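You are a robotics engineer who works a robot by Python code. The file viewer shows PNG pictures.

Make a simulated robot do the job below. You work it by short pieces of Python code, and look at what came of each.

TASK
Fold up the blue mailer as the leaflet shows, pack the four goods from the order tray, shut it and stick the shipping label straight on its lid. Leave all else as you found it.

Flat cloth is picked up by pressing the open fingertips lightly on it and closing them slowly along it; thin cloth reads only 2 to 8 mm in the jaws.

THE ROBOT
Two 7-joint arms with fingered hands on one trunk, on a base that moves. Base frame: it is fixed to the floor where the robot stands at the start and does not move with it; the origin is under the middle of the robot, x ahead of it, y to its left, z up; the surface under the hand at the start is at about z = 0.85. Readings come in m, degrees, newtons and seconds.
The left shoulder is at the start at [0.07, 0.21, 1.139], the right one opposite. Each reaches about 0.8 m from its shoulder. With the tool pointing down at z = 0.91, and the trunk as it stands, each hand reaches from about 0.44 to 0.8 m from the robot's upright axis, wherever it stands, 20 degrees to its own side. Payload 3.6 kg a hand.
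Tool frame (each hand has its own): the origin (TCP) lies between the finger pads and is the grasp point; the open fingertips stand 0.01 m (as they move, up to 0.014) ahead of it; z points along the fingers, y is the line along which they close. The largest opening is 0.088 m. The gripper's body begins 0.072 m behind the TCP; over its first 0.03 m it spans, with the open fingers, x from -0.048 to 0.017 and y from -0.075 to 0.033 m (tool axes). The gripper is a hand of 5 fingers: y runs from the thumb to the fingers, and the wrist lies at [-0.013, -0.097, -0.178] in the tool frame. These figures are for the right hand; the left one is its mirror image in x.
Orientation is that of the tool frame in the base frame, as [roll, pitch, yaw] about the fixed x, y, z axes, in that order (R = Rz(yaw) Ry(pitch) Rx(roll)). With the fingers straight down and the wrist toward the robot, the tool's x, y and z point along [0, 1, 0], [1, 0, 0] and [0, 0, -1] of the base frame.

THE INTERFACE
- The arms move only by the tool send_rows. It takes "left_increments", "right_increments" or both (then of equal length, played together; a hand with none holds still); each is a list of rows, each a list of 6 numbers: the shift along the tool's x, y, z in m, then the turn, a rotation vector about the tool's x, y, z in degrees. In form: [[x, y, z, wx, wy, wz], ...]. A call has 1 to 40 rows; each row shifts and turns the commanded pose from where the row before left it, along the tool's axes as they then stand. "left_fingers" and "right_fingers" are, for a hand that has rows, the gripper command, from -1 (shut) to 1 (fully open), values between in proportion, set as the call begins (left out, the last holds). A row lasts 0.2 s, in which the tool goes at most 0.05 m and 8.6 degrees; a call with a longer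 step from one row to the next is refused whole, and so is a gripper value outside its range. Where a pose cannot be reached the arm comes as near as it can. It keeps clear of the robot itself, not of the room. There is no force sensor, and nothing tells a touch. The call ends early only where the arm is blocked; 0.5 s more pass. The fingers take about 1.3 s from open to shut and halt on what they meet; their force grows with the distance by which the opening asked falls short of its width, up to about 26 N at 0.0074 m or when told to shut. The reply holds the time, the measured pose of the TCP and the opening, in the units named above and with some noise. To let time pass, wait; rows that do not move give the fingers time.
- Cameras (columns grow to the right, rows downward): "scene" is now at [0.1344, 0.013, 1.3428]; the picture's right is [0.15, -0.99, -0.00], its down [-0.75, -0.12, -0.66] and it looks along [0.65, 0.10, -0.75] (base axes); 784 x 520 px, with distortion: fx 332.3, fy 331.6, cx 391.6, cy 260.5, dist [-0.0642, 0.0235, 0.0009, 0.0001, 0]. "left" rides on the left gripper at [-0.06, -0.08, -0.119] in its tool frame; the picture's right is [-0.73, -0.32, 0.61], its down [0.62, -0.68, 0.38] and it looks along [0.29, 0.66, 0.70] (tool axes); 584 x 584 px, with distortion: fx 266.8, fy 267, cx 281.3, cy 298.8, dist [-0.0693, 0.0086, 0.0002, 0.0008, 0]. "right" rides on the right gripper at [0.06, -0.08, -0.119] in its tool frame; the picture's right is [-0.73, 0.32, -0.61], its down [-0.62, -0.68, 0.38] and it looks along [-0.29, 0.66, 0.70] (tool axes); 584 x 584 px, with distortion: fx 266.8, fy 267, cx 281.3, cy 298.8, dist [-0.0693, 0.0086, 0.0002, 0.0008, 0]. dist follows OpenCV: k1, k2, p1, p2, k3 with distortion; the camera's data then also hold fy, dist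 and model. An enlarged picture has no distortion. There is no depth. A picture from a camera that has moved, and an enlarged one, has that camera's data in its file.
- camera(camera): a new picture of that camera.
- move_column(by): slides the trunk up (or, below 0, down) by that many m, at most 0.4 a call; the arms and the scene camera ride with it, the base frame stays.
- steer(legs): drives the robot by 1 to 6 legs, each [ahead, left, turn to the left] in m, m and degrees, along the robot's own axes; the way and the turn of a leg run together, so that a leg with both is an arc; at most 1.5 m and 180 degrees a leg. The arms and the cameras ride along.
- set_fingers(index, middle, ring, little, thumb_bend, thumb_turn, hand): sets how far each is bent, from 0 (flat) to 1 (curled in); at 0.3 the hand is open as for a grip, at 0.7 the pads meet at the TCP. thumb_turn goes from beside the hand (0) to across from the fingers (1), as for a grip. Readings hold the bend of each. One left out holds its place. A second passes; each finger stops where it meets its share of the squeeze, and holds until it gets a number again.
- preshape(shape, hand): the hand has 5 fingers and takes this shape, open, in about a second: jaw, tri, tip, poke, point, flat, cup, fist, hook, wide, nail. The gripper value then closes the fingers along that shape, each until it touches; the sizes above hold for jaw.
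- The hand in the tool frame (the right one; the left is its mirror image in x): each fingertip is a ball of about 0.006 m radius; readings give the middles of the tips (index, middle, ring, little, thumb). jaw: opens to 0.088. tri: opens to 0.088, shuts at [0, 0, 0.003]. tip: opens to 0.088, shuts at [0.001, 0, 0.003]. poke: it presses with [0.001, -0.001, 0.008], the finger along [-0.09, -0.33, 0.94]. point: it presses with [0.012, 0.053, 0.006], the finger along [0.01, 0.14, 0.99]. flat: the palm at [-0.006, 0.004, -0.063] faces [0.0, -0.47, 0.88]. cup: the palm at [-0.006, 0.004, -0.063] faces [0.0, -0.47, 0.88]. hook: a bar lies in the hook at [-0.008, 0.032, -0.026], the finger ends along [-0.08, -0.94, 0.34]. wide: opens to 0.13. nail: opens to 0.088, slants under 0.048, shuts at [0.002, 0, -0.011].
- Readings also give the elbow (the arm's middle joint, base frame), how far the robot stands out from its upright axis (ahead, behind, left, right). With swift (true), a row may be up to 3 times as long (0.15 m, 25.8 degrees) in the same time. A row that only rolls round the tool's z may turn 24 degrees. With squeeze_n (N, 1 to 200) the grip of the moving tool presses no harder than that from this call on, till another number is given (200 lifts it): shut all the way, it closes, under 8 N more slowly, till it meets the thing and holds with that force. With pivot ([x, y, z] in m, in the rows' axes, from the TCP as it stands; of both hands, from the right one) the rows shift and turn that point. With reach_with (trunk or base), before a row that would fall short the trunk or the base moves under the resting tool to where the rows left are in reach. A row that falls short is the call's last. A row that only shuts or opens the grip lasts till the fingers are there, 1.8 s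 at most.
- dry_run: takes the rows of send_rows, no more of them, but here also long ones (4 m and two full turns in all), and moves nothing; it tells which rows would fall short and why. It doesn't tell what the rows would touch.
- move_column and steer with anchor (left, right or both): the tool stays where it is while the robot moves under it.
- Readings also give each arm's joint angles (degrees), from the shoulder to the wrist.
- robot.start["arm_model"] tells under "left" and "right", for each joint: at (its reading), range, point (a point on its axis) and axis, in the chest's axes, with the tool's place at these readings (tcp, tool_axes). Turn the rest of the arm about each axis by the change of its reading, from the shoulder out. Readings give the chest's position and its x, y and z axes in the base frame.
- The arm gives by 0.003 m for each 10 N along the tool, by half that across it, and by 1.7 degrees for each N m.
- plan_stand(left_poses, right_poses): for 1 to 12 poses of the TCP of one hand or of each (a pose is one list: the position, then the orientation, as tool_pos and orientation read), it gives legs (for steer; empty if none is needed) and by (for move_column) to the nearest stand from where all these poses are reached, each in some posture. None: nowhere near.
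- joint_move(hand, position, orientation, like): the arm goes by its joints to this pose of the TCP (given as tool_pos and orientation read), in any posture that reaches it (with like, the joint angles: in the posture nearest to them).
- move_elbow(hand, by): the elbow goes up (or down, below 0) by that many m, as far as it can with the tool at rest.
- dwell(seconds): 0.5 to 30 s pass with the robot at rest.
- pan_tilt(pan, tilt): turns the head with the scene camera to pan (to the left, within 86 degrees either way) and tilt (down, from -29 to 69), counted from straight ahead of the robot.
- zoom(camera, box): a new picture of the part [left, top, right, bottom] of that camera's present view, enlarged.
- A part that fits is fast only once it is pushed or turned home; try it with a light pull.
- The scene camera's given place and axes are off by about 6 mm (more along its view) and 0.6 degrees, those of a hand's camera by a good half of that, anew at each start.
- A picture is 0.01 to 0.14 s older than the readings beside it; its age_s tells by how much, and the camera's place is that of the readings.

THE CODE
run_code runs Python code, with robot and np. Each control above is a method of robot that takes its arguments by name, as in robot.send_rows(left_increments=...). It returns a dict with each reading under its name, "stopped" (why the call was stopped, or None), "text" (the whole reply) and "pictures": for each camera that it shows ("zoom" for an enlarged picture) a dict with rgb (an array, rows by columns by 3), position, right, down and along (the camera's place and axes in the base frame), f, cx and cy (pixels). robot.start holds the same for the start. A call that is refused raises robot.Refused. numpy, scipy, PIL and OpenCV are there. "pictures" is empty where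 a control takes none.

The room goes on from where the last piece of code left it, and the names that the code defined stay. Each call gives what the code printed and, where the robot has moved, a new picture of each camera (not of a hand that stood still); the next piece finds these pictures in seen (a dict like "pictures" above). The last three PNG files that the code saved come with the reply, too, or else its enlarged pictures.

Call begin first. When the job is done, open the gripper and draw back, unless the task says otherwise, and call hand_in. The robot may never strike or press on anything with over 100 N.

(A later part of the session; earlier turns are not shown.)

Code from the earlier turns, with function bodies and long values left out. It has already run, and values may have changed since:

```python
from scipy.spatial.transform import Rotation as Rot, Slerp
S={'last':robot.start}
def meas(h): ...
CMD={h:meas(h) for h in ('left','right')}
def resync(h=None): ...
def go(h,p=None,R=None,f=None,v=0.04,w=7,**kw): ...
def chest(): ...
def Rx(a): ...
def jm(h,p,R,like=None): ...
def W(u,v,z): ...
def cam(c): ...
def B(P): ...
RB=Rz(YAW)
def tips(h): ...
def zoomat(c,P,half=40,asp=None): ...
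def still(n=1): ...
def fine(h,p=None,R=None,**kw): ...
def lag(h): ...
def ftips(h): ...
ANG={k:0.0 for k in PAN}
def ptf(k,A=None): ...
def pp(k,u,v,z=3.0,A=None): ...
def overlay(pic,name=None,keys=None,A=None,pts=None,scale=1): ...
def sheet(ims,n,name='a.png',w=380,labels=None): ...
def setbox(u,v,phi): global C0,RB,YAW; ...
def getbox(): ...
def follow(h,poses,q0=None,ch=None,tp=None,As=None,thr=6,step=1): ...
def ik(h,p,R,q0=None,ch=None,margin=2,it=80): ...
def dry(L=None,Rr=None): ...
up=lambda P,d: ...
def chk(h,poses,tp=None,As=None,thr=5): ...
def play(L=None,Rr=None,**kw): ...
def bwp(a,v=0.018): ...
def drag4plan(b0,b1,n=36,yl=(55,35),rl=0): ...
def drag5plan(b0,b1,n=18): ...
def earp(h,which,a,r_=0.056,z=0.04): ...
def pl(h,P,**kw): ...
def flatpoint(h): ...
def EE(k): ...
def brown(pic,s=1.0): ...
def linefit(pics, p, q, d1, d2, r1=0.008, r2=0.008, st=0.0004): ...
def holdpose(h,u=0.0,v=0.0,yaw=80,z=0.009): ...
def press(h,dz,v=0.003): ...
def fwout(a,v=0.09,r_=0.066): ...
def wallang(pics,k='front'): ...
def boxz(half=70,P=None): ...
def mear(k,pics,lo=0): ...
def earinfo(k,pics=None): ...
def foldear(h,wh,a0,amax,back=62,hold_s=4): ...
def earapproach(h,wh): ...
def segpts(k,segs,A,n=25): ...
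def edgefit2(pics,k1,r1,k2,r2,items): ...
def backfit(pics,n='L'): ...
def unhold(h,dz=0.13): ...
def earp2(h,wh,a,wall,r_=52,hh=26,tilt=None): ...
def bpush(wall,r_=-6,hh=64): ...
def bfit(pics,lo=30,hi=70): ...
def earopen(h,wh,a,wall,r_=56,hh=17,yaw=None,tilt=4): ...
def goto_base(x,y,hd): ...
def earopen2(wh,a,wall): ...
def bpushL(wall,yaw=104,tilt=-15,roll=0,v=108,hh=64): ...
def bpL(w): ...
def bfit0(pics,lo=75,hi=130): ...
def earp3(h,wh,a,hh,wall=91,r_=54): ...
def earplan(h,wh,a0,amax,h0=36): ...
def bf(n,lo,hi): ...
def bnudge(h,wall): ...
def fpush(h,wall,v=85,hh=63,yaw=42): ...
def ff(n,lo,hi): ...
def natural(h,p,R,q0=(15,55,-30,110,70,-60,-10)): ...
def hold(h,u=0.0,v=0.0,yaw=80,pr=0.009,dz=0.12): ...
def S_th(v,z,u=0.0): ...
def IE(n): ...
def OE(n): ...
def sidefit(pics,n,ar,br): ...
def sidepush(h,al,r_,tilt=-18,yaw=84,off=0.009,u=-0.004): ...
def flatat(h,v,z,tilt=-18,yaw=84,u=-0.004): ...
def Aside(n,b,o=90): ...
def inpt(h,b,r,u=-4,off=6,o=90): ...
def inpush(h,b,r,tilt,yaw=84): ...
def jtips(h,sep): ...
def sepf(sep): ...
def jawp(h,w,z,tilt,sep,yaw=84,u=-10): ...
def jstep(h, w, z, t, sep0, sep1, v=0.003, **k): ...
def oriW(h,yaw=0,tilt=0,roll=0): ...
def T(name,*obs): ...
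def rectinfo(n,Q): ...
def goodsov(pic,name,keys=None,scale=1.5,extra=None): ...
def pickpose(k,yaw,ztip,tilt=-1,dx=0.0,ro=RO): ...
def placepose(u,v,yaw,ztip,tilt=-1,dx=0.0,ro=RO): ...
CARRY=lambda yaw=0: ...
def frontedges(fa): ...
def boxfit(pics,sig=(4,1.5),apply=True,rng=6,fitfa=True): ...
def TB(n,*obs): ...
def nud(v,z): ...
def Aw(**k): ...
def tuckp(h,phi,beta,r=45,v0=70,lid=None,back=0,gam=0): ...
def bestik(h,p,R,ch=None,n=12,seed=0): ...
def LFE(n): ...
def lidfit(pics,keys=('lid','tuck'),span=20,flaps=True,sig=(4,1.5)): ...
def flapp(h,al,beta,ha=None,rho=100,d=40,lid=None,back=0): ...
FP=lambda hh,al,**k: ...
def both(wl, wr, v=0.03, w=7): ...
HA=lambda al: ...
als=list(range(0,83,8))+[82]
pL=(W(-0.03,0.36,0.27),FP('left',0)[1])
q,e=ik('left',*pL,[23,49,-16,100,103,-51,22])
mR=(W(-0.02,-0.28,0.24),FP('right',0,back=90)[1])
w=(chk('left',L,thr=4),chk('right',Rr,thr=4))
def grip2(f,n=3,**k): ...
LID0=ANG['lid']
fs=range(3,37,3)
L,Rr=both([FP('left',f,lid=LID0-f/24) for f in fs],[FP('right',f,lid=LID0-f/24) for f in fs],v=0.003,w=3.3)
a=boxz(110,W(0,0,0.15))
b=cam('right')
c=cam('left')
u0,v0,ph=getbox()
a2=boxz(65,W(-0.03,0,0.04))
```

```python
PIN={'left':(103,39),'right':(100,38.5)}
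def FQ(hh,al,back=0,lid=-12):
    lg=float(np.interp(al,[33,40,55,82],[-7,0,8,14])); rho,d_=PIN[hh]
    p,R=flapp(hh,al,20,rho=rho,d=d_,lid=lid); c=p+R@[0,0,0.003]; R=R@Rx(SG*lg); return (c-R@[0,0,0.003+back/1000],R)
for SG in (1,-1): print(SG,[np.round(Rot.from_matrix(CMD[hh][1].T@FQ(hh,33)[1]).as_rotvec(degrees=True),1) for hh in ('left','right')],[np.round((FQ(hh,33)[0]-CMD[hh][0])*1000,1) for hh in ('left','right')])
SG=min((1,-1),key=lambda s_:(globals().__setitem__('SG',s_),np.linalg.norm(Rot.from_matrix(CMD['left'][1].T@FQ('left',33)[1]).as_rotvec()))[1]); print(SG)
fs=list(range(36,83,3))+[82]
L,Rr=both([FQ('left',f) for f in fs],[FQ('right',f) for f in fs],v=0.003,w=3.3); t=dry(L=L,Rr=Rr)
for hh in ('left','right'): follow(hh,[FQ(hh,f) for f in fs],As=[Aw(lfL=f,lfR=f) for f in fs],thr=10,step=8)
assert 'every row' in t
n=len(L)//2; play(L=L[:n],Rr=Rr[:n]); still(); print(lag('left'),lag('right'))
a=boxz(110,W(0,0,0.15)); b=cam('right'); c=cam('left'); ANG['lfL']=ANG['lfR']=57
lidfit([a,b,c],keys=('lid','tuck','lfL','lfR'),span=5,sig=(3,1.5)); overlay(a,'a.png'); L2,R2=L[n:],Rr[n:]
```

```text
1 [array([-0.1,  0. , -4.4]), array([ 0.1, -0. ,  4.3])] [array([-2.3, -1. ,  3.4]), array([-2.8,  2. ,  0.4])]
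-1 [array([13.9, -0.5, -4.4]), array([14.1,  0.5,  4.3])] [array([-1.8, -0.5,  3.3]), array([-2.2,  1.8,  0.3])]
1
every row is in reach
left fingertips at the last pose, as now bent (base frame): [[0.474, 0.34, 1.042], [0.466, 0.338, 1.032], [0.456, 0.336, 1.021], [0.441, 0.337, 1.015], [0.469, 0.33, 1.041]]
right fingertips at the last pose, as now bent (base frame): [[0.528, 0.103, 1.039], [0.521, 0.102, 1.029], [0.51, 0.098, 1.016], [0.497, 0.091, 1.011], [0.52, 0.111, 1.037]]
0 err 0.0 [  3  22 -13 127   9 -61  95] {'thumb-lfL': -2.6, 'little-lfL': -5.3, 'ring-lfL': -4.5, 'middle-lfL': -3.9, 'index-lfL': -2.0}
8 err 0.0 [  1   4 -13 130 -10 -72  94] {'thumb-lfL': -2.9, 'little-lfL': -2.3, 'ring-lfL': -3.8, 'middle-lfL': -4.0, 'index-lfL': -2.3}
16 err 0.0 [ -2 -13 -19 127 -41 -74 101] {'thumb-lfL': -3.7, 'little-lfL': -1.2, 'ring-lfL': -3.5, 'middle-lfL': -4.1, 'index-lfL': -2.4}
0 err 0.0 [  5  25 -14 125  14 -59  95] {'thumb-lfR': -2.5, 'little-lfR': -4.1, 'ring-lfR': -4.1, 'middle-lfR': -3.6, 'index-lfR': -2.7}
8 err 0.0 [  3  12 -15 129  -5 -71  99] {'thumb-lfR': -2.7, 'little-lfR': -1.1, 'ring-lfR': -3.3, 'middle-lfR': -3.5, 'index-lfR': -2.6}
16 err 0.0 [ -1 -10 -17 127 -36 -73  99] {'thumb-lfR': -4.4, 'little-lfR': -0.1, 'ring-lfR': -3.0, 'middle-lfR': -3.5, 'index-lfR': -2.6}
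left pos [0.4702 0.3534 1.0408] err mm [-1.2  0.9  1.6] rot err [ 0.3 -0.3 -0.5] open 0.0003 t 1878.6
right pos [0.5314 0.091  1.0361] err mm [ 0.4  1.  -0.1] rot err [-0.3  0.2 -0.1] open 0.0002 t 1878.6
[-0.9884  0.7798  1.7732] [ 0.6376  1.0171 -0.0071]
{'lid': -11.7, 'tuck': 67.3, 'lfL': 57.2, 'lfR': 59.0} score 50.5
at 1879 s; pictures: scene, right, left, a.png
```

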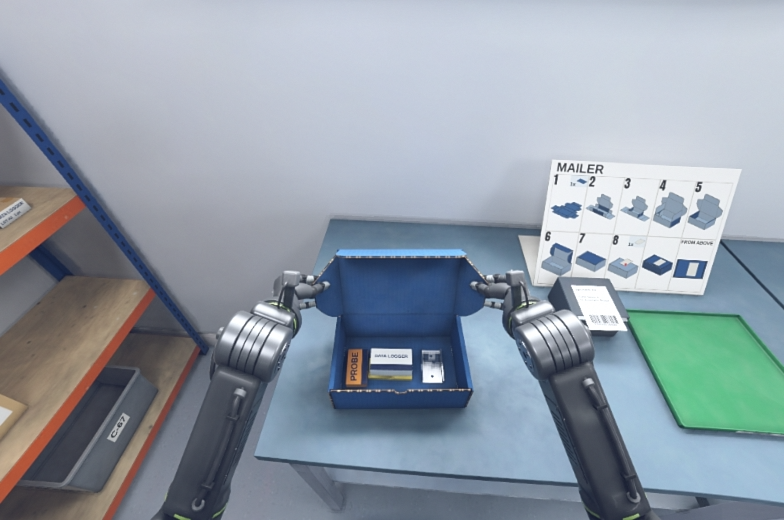

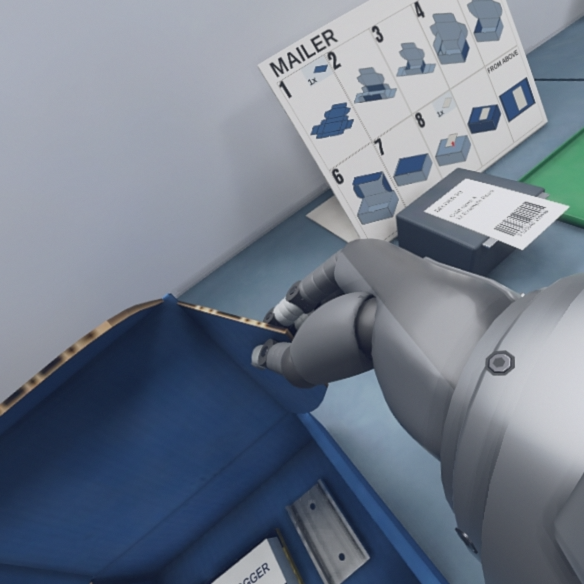

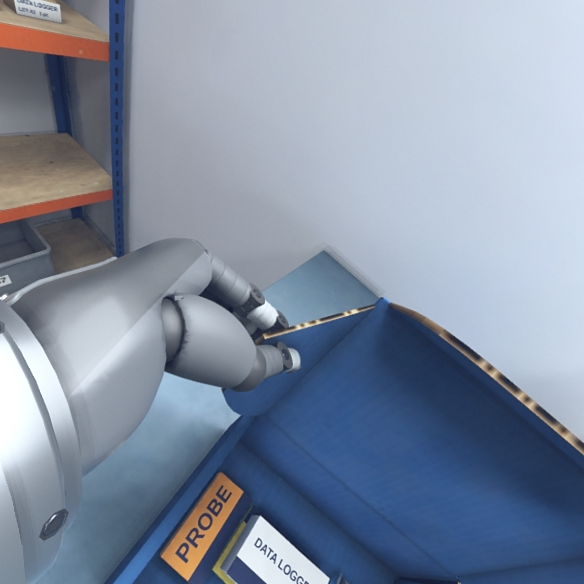

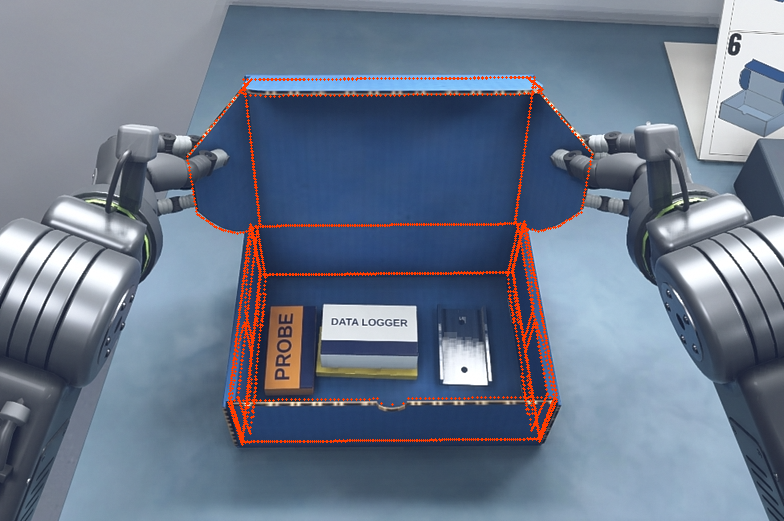

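```python
def FQ(hh,al,back=0,lid=-12,slip=0):
    lg=float(np.interp(al,[33,40,55,82,93],[-7,0,8,14,18])); rho,d_=PIN[hh]
    c=pp('lfL' if hh=='left' else 'lfR',154+rho,(1 if hh=='left' else -1)*(110.5+d_),1.5,Aw(lfL=al,lfR=al,lid=lid))
    R=flapp(hh,al,20,rho=rho,d=d_,lid=lid-slip)[1]@Rx(lg); return (c-R@[0,0,0.003+back/1000],R)
SEQ=[(f,-12,0) for f in (64,70,76,82,88,93)]+[(93,l,max(0,(l-10)*0.6)) for l in range(-6,37,6)]
def chestat(dx,dz=0):
    c,C=chest(); return (c+C@[dx,0,dz],C)
for dx,dz in ((0,0),(-0.08,0),(-0.08,-0.06)):
    print(dx,dz); follow('left',[FQ('left',f,lid=l,slip=s_) for f,l,s_ in SEQ],ch=None if dx==0 else chestat(dx,dz),As=[Aw(lfL=f,lfR=f,lid=l) for f,l,s_ in SEQ],thr=12 if dx==0 else -9,step=3 if dx else 2)
t=dry(L=[FQ('left',f,lid=l,slip=s_) for f,l,s_ in SEQ],Rr=[FQ('right',f,lid=l,slip=s_) for f,l,s_ in SEQ])
```

```text
0 0
0 err 0.0 [  0   0 -14 130 -16 -73  94] {'thumb-lfL': -2.9, 'little-lfL': -4.1, 'ring-lfL': -4.7, 'middle-lfL': -3.1, 'index-lfL': -3.8}
2 err 0.0 [ -2 -10 -17 129 -33 -73  97] {'thumb-lfL': -3.0, 'little-lfL': -3.5, 'ring-lfL': -4.6, 'middle-lfL': -3.2, 'index-lfL': -3.8}
4 err 0.0 [ -1 -15 -21 125 -48 -75 104] {'thumb-lfL': -4.1, 'little-lfL': -2.7, 'ring-lfL': -4.4, 'middle-lfL': -3.2, 'index-lfL': -3.9}
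6 err 0.0 [ -5 -12 -25 125 -55 -70 116] {'thumb-lfL': -5.0, 'little-lfL': -2.3, 'ring-lfL': -4.4, 'middle-lfL': -3.3, 'index-lfL': -3.9}
8 err 0.0 [-13  -6 -29 124 -67 -59 135] {'thumb-lfL': -5.0, 'little-lfL': -2.3, 'ring-lfL': -4.4, 'middle-lfL': -3.3, 'index-lfL': -3.9}
10 err 0.0 [-18  -3 -30 121 -79 -53 152] {'thumb-lfL': -4.3, 'little-lfL': -2.2, 'ring-lfL': -4.3, 'middle-lfL': -3.2, 'index-lfL': -3.9}
12 err 0.0 [-20   2 -33 117 -88 -55 166] {'thumb-lfL': -3.9, 'little-lfL': -1.6, 'ring-lfL': -4.2, 'middle-lfL': -3.2, 'index-lfL': -3.9}
13 err 6.3 [-19   5 -35 116 -90 -58 170] {'thumb-lfL': -3.8, 'little-lfL': -0.8, 'ring-lfL': -4.1, 'middle-lfL': -3.2, 'index-lfL': -3.9}
-0.08 0
0 err 0.0 [ 14   3 -14 114 -12 -70  99] {}
3 err 0.0 [ 13 -11 -15 111 -37 -73 104] {}
6 err 0.0 [  9 -12 -20 110 -50 -70 118] {}
9 err 0.0 [ -2  -6 -25 110 -67 -54 143] {}
12 err 0.0 [ -7  -3 -27 106 -83 -50 163] {}
13 err 0.1 [ -7  -1 -29 104 -87 -52 170] {}
-0.08 -0.06
0 err 0.0 [ 19  -6  -8 118 -14 -79  87] {}
3 err 0.0 [ 18 -17 -12 115 -38 -79  94] {}
6 err 0.0 [ 14 -16 -19 115 -50 -76 108] {}
9 err 0.0 [  2  -7 -26 117 -61 -61 132] {}
12 err 0.0 [ -5  -5 -27 116 -74 -53 148] {}
13 err 0.0 [ -7  -4 -28 115 -79 -51 155] {}
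every row is in reach
left fingertips at the last pose, as now bent (base frame): [[0.398, 0.314, 0.996], [0.398, 0.314, 0.984], [0.395, 0.313, 0.968], [0.385, 0.312, 0.955], [0.396, 0.304, 0.992]]
right fingertips at the last pose, as now bent (base frame): [[0.45, 0.094, 0.993], [0.451, 0.094, 0.978], [0.448, 0.093, 0.965], [0.437, 0.09, 0.952], [0.445, 0.102, 0.989]]
at 1879 s; pictures: scene
```

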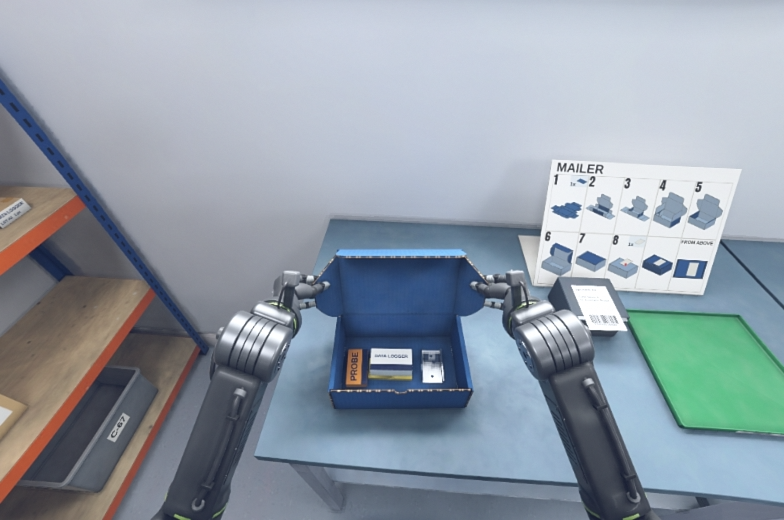

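```python
def runq(SQ,v=0.003,w=2.6):
    L,Rr=both([FQ('left',f,lid=l,slip=s_) for f,l,s_ in SQ],[FQ('right',f,lid=l,slip=s_) for f,l,s_ in SQ],v=v,w=w); r=play(L=L,Rr=Rr,quiet=True); still(); print(np.round(lag('left'),1),np.round(lag('right'),1),S['last']['left_joint angles'],S['last']['right_joint angles']); return r
def look(span=5,keys=('lid','tuck','lfL','lfR'),bf_=True):
    global a,b,c
    if bf_: boxfit([boxz(65,W(-0.03,0,0.04))],fitfa=False)
    a=boxz(110,W(0,0,0.13)); b=cam('right'); c=cam('left'); lidfit([a,b,c],keys=keys,span=span,sig=(3,1.5)); overlay(a,'a.png')
runq([(f,-12,0) for f in (64,70,76,82,88,93)])
runq([(93,l,0) for l in (-8,-4,0,4)])
ANG.update(lfL=92,lfR=92,lid=4); look(4)
zl=zoomat('left',W(0.05,0.11,0.09),60); zr=zoomat('right',W(0.05,-0.11,0.09),60); sheet([zl,zr],2,'b.png',w=584)
```

```text
[-0.6  4.7  1.1] [ 0.5  1.2 -0.9] [1.1, -8.5, -25.2, 125.7, -47.1, -80.8, 110.2] [1.9, -8.2, -24.6, 124.4, -46.3, -80.8, 110.7]
[-0.5  5.3  0.4] [-0.4  1.  -0.4] [-7.5, 3.9, -33.4, 126.4, -59.0, -68.9, 135.5] [-6.6, 4.2, -33.0, 125.2, -58.2, -68.8, 135.9]
du,dv,dphi,front [-1.08  0.74 -0.12 90.46] score 16.5
(np.float64(-0.1034), np.float64(0.0167), np.float64(7.42))
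{'lid': 2.8, 'tuck': 69.4, 'lfL': 87.9, 'lfR': 92.7} score 46.4
at 1886 s; pictures: scene, right, left, a.png, b.png
```

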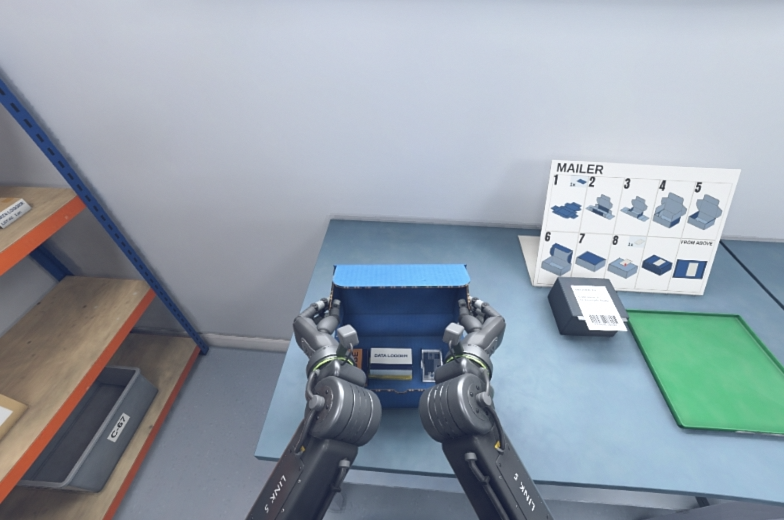

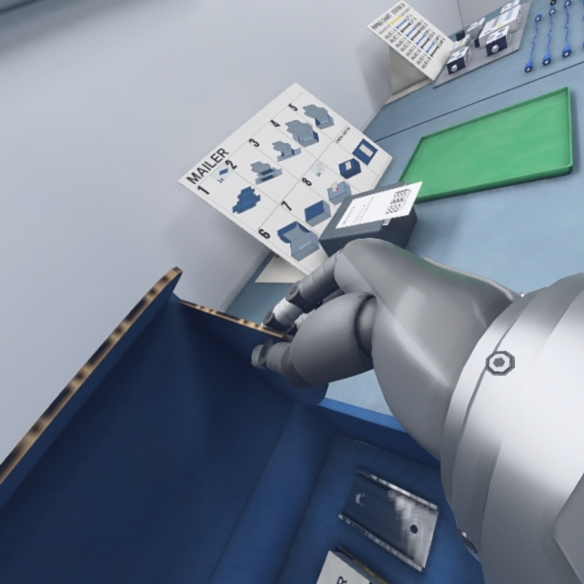

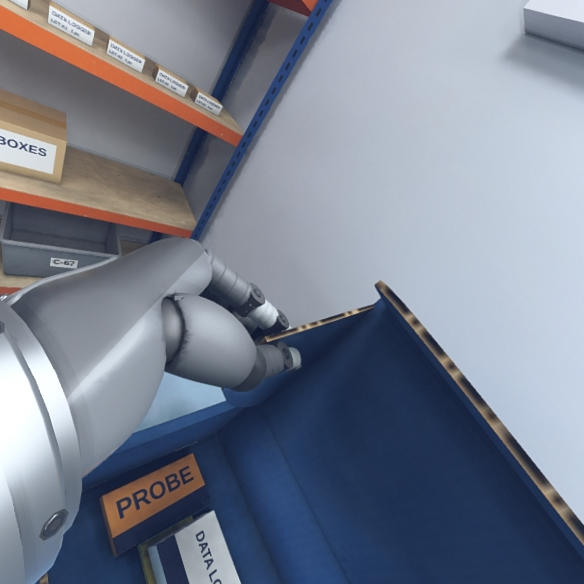

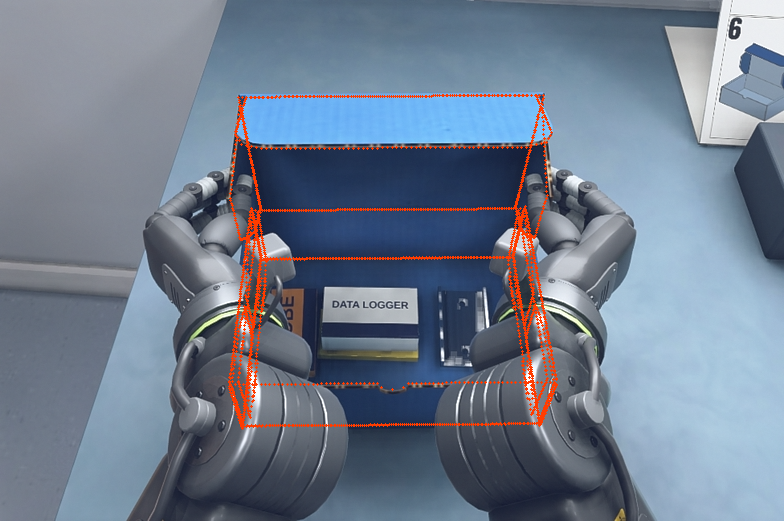

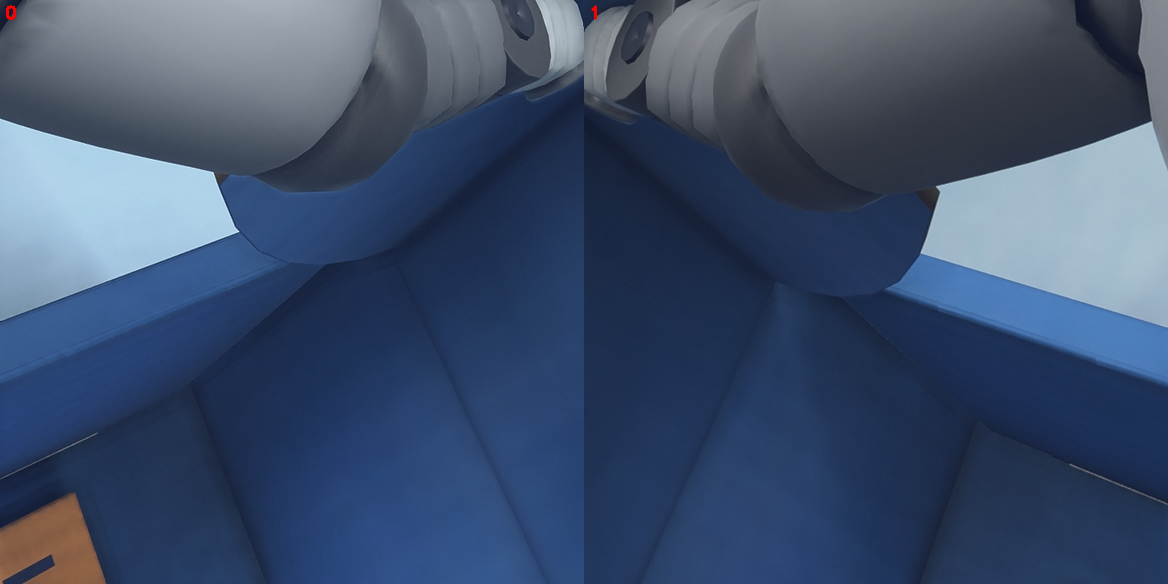

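```python
resync(); runq([(95,4,0)],v=0.002)
look(3,bf_=False)
runq([(94.5,l,max(0,(l-10)*0.6)) for l in (8,12,16)])
ANG['lid']=15; look(3,bf_=False)
zl=zoomat('left',W(0.05,0.11,0.09),60); zr=zoomat('right',W(0.05,-0.11,0.09),60); sheet([zl,zr],2,'b.png',w=584)
```

```text
[-0.9  1.   1.2] [ 0.9 -0.8 -0.6] [-7.1, 0.2, -34.8, 123.8, -64.9, -71.1, 137.7] [-6.8, 3.3, -33.3, 124.6, -60.3, -69.2, 137.1]
{'lid': 2.0, 'tuck': 72.7, 'lfL': 95.3, 'lfR': 94.2} score 38.2
[-0.5 -0.   1.4] [-0.7  0.9  1.2] [-12.0, 4.8, -36.9, 121.4, -75.3, -65.2, 153.4] [-12.0, 6.9, -35.1, 122.2, -71.9, -62.3, 152.8]
{'lid': 14.5, 'tuck': 67.0, 'lfL': 93.0, 'lfR': 93.2} score 34.1
at 1891 s; pictures: scene, right, left, a.png, b.png
```

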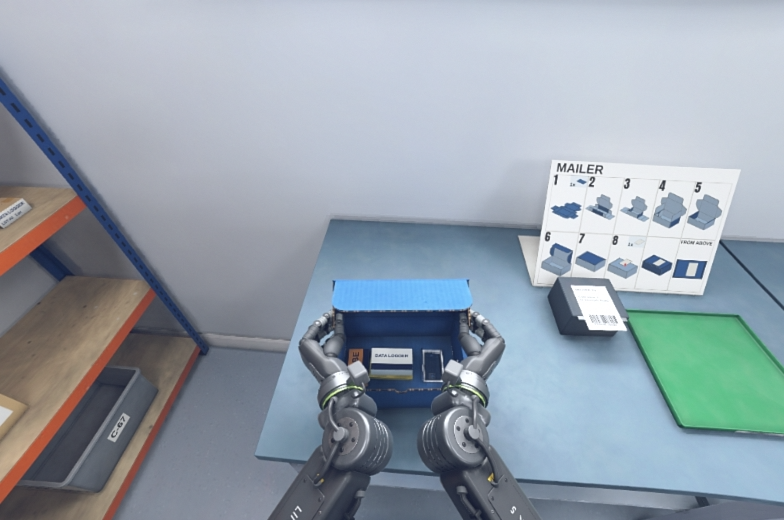

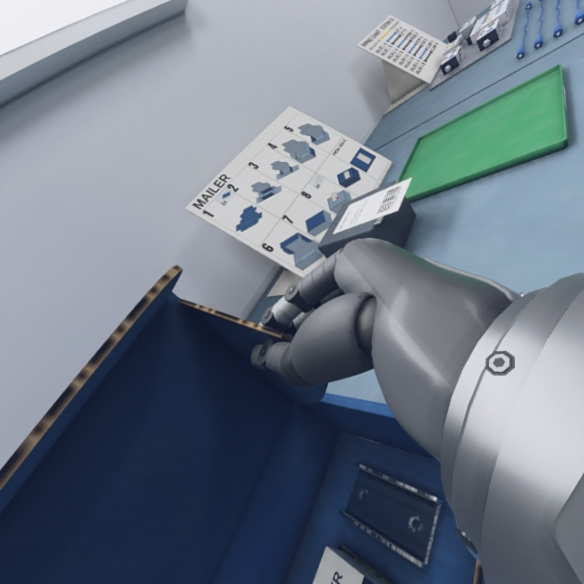

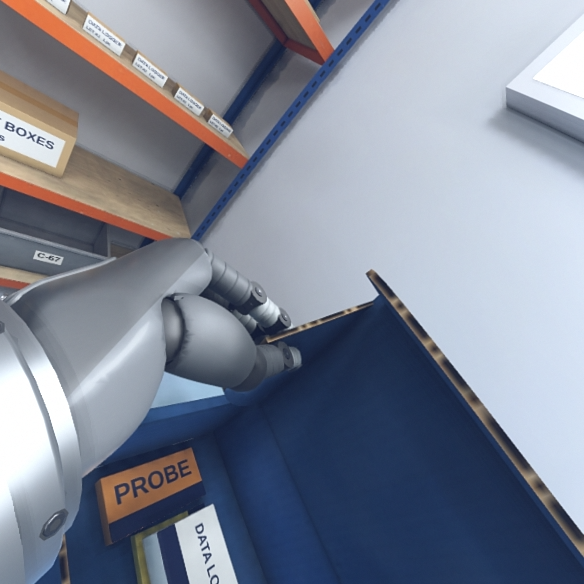

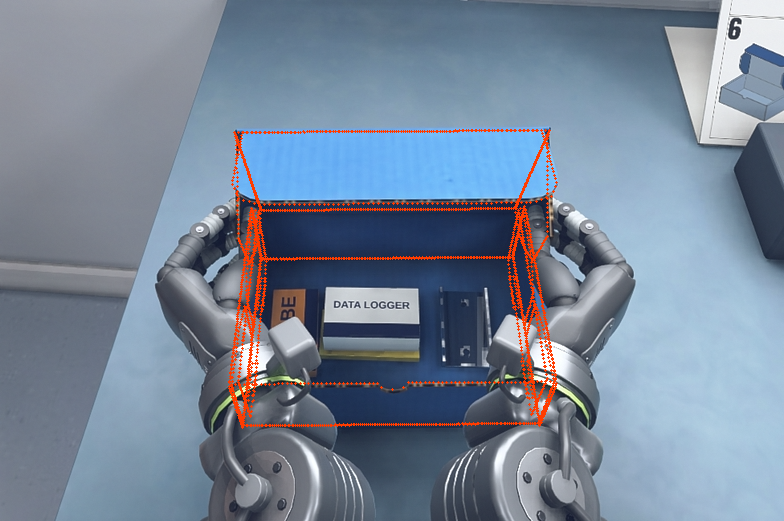

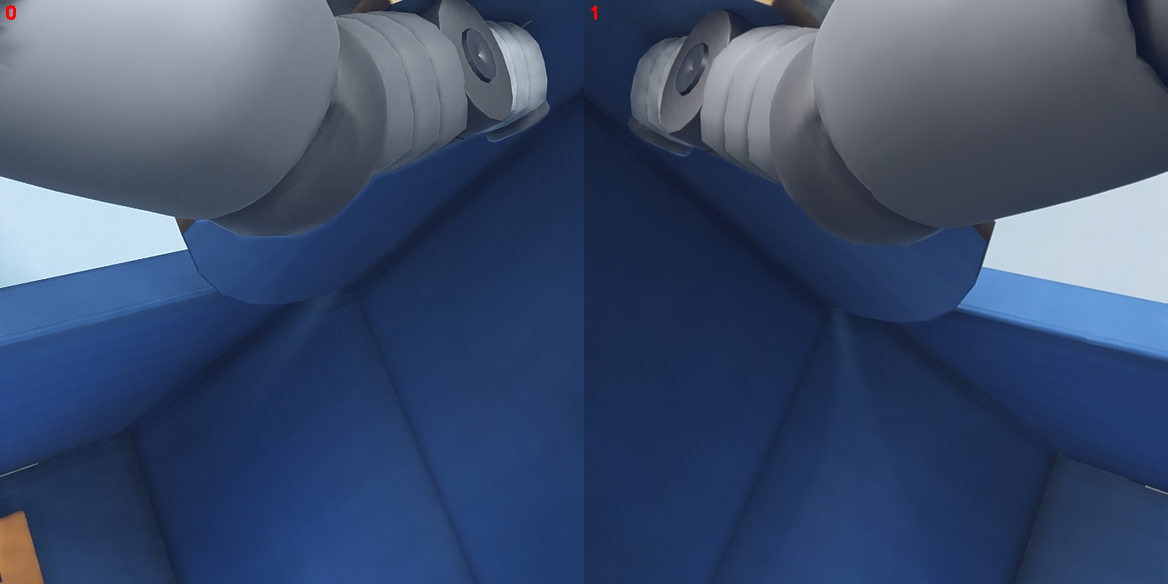

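```python
SQ=[(94,l,max(0,(l-10)*0.6)) for l in (20,24,28,32,36,39)]
for hh in ('left','right'): follow(hh,[FQ(hh,f,lid=l,slip=s_) for f,l,s_ in SQ],As=[Aw(lfL=f,lfR=f,lid=l-1.5) for f,l,s_ in SQ],thr=15,step=5)
t=dry(L=[FQ('left',f,lid=l,slip=s_) for f,l,s_ in SQ],Rr=[FQ('right',f,lid=l,slip=s_) for f,l,s_ in SQ])
runq(SQ[:3]); runq(SQ[3:5])
ANG['lid']=34; look(4)
zl=zoomat('left',W(0.03,0.11,0.09),80); zr=zoomat('right',W(0.03,-0.11,0.09),80); sheet([zl,zr],2,'b.png',w=584)
```

```text
0 err 0.0 [-18  -2 -31 120 -81 -55 155] {'thumb-lfL': -4.7, 'little-lfL': -0.6, 'ring-lfL': -1.5, 'middle-lfL': -1.5, 'index-lfL': -3.9}
5 err 16.6 [-16  10 -40 116 -87 -65 170] {'little-outL': 11.0, 'little-brL': 8.5, 'little-inL': 12.5, 'thumb-lfL': -4.4, 'little-lfL': 1.8, 'ring-lfL': -1.2, 'middle-lfL': -1.3, 'index-lfL': -3.9}
0 err 0.0 [-18  -1 -28 121 -78 -51 153] {'thumb-lfR': -5.4, 'little-lfR': 0.5, 'ring-lfR': -1.0, 'middle-lfR': -2.6, 'index-lfR': -2.8}
5 err 15.6 [-19   7 -34 116 -87 -56 170] {'palm-outR': 12.5, 'little-outR': 9.4, 'palm-brR': 14.6, 'little-brR': 7.2, 'little-inR': 10.9, 'thumb-lfR': -5.2, 'little-lfR': 2.3, 'ring-lfR': -0.8, 'middle-lfR': -2.5, 'index-lfR': -2.8}
left hand would fall short: row 6 (row 6: joint 7 at its end (1 is at the shoulder); short by 0.006 m and 1.0 degrees; another posture of the arm reaches the last pose; with reach_with the robot looks for a place from which the rows are in reach)
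right hand would fall short: row 6 (row 6: joint 7 at its end (1 is at the shoulder); short by 0.005 m and 1.0 degrees; another posture of the arm reaches the last pose; with reach_with the robot looks for a place from which the rows are in reach)
left fingertips at the last pose, as now bent (base frame): [[0.395, 0.312, 0.992], [0.396, 0.313, 0.976], [0.393, 0.312, 0.963], [0.383, 0.309, 0.95], [0.394, 0.302, 0.988]]
right fingertips at the last pose, as now bent (base frame): [[0.447, 0.093, 0.99], [0.449, 0.093, 0.975], [0.445, 0.092, 0.961], [0.435, 0.089, 0.948], [0.442, 0.101, 0.984]]
[-0.5 -0.   1.4] [0.6 1.  1.6] [-14.6, 7.6, -38.9, 118.0, -84.5, -64.2, 165.8] [-14.4, 10.2, -37.0, 118.9, -81.0, -61.0, 165.7]
[ 0.3 -0.3  2. ] [ 0.1 -0.2  3.9] [-15.5, 9.2, -39.8, 115.3, -88.9, -64.6, 172.7] [-20.1, 4.7, -31.8, 116.1, -91.0, -52.7, 173.1]
du,dv,dphi,front [-0.65 -0.77  0.52 90.45] score 22.6
(np.float64(-0.1039), np.float64(0.0158), np.float64(7.94))
{'lid': 33.7, 'tuck': 64.7, 'lfL': 91.4, 'lfR': 94.4} score 20.6
at 1896 s; pictures: scene, right, left, a.png, b.png
```

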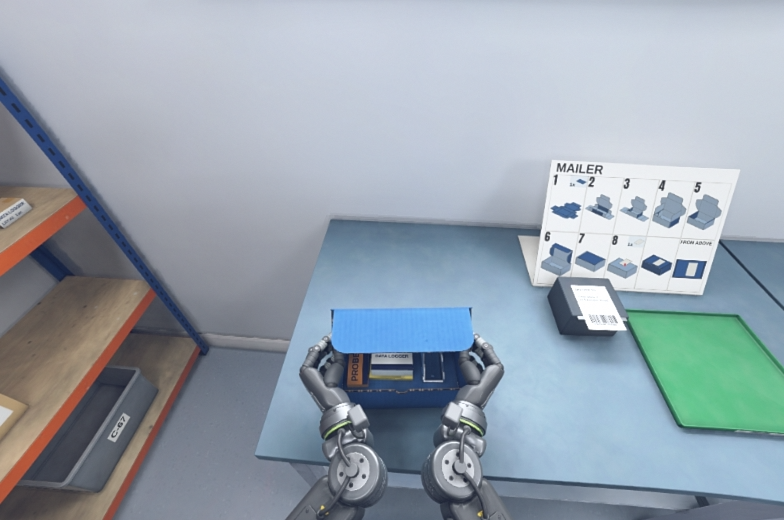

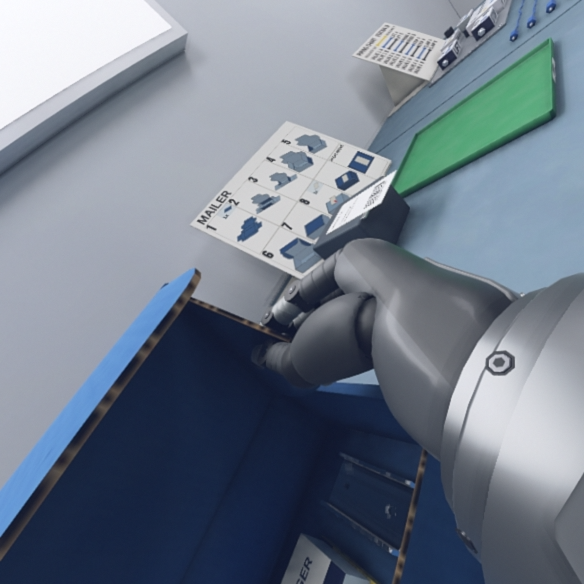

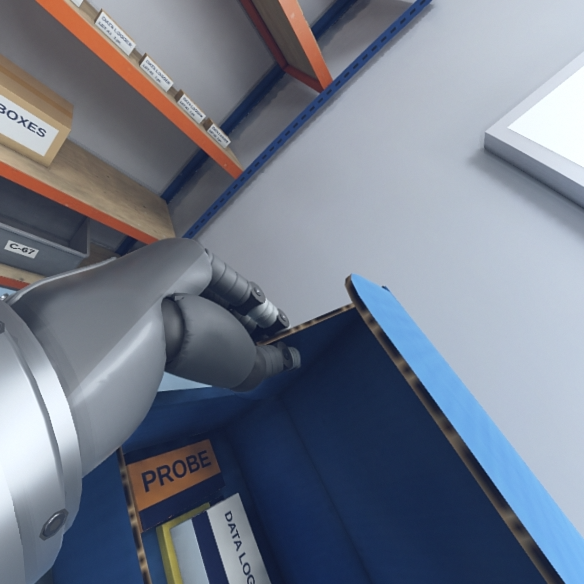

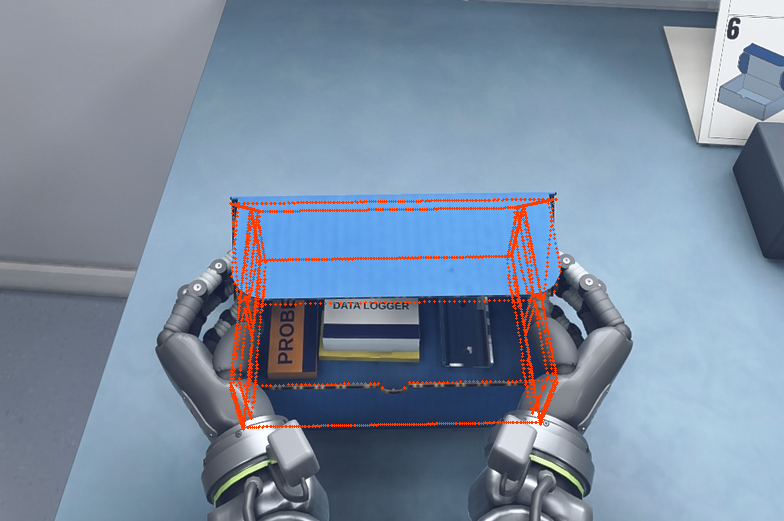

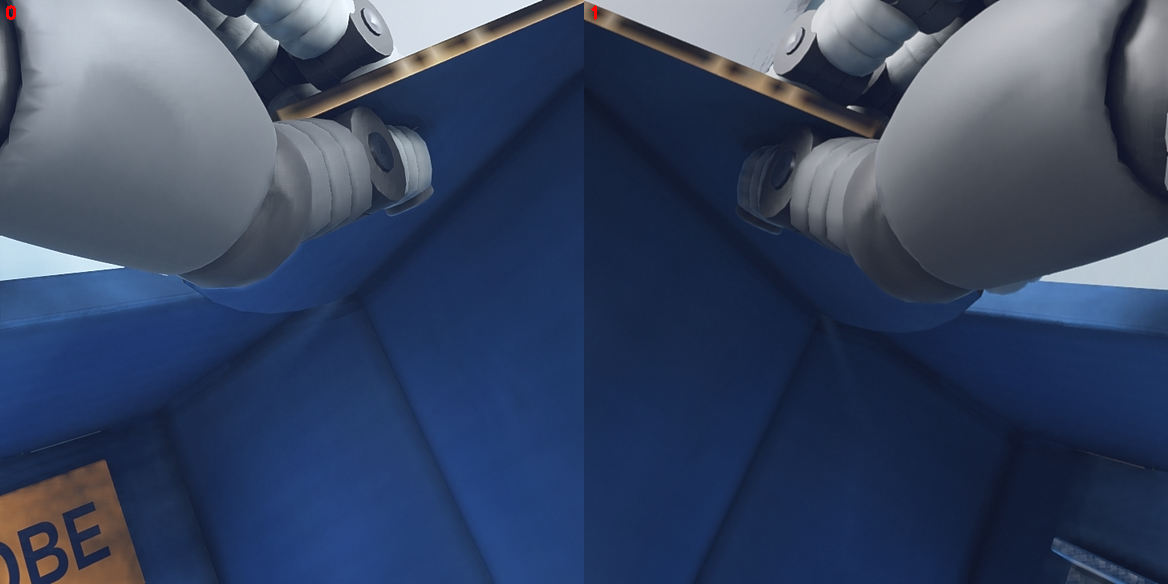

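```python
resync()
L,Rr=both([FQ('left',92,lid=33,slip=14)],[FQ('right',92,lid=33,slip=14)],v=0.002); play(L=L,Rr=Rr,quiet=True)
grip2(sepf(20)); grip2(sepf(28)); grip2(sepf(36)); still()
def off(pose,du=0,dv=0,dz=0,R=None): return (pose[0]+RB@[du,dv,dz],pose[1] if R is None else R)
l0,r0=CMD['left'],CMD['right']
L,Rr=both([off(l0,-0.03,0.008,0.004),off(l0,-0.05,0.02,0.008)],[off(r0,-0.03,-0.008,0.004),off(r0,-0.05,-0.02,0.008)],v=0.005)
print(chk('left',L,thr=6),chk('right',Rr,thr=6)); dry(L=L,Rr=Rr)
play(L=L,Rr=Rr); still()
ANG['lid']=22; ANG['tuck']=69; ANG['lfL']=ANG['lfR']=88; look(10); overlay(b,'b.png',scale=1.5); overlay(c,'c.png',scale=1.5)
```

```text
{'thumb-lfL': (3.3, 5)} {'thumb-lfR': (-2.7, 6)}
every row is in reach
left fingertips at the last pose, as now bent (base frame): [[0.348, 0.337, 1.008], [0.347, 0.336, 0.994], [0.344, 0.337, 0.98], [0.334, 0.338, 0.968], [0.345, 0.3, 1.003]]
right fingertips at the last pose, as now bent (base frame): [[0.417, 0.05, 1.002], [0.416, 0.05, 0.988], [0.414, 0.049, 0.974], [0.404, 0.043, 0.962], [0.399, 0.082, 0.998]]
left pos [0.3425 0.3185 1.0033] err mm [-0.1 -0.6 -1. ] rot err [-0.2  0.3 -0.6] open 0.0245 t 1906.1
right pos [0.4065 0.0654 0.9992] err mm [ 1.8  1.4 -2.8] rot err [-0.2 -0.   0.1] open 0.0244 t 1906.1
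du,dv,dphi,front [ 0.09 -0.66 -0.1  90.53] score 29.2
(np.float64(-0.1037), np.float64(0.0152), np.float64(7.84))
{'lid': 17.4, 'tuck': 66.7, 'lfL': 75.6, 'lfR': 78.4} score 30.3
at 1907 s; pictures: scene, right, left, a.png, b.png, c.png
```

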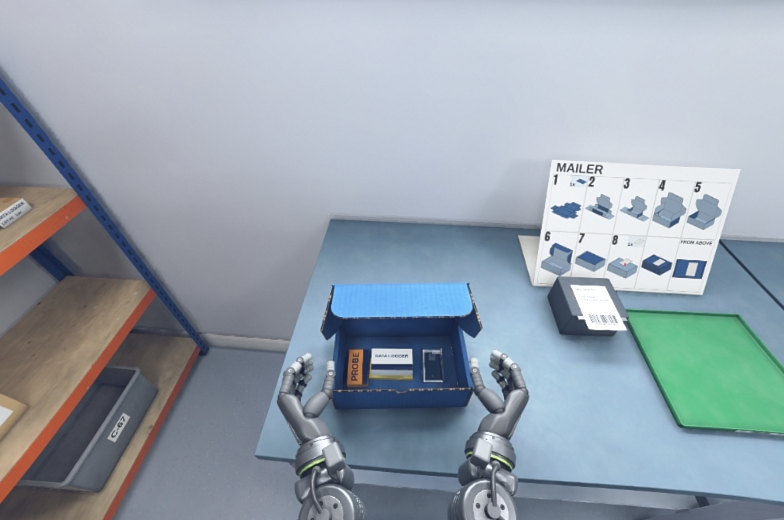

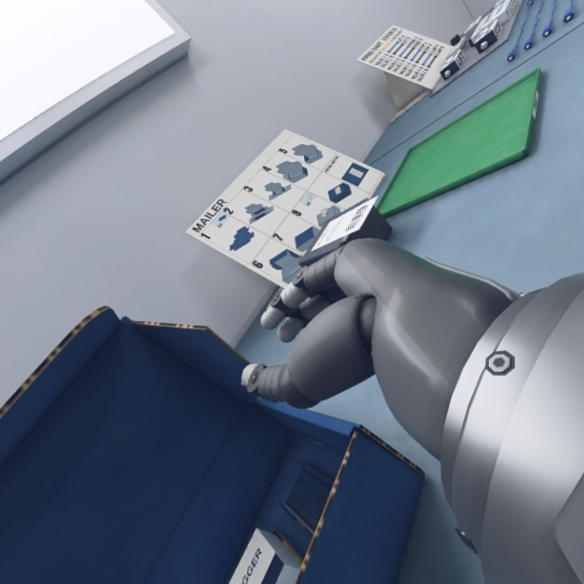

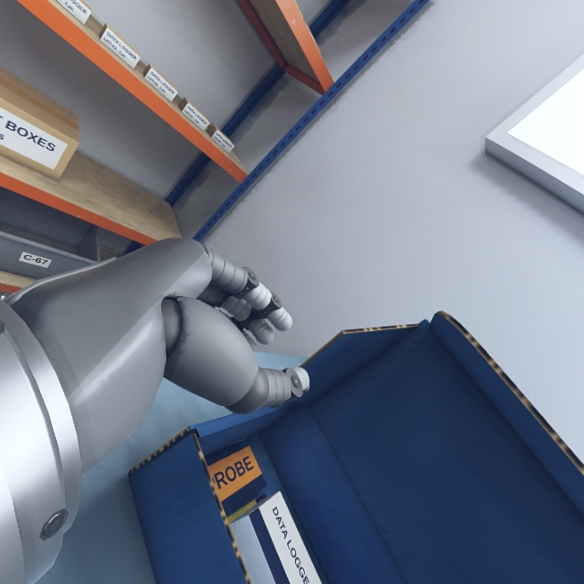

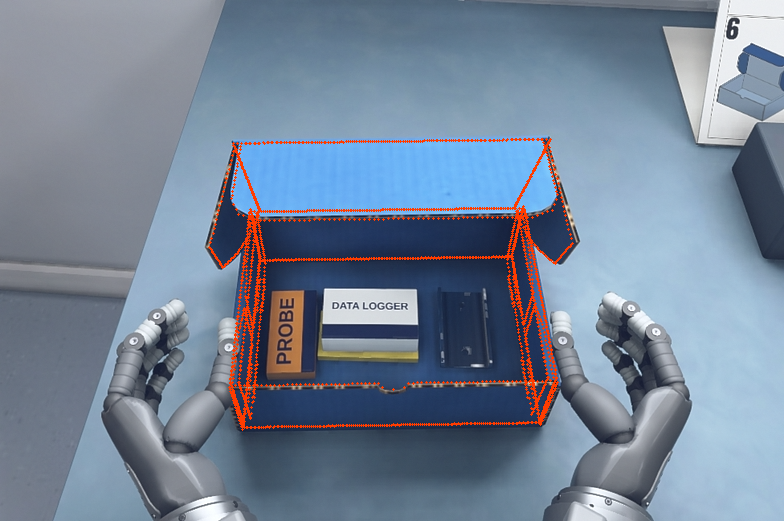

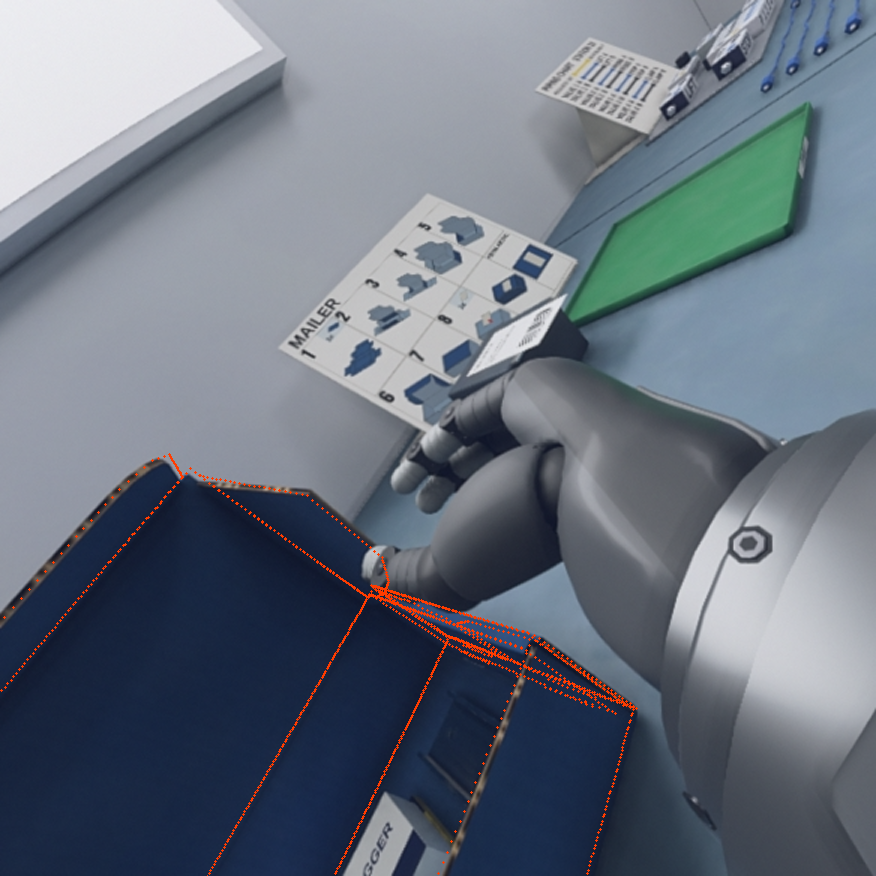

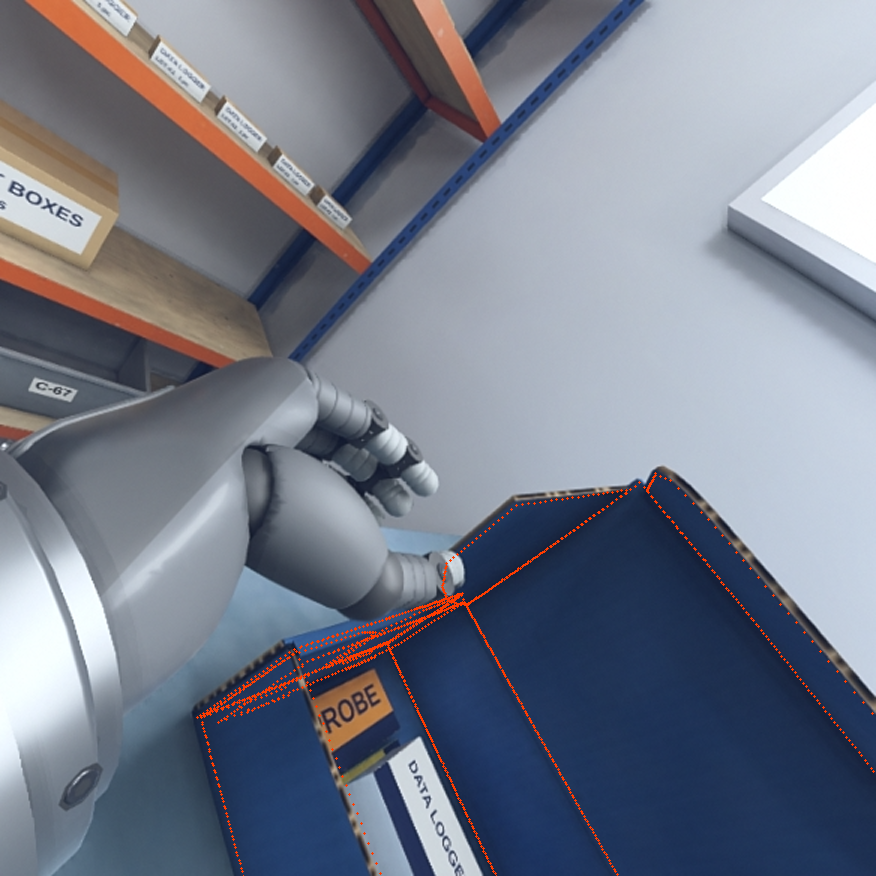

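```python
zl=zoomat('left',W(0.06,0.112,0.085),35); zr=zoomat('right',W(0.06,-0.112,0.085),35); sheet([zl,zr],2,'b.png',w=584)
sl=zoomat('scene',W(0.05,0.115,0.09),22); sr=zoomat('scene',W(0.05,-0.115,0.09),22); sheet([sl,sr],2,'a.png',w=700)
xl=zoomat('right',W(0.05,0.112,0.085),40); xr=zoomat('left',W(0.05,-0.112,0.085),40); sheet([xl,xr],2,'c.png',w=584)
```

```text
at 1907 s; pictures: b.png, a.png, c.png
```

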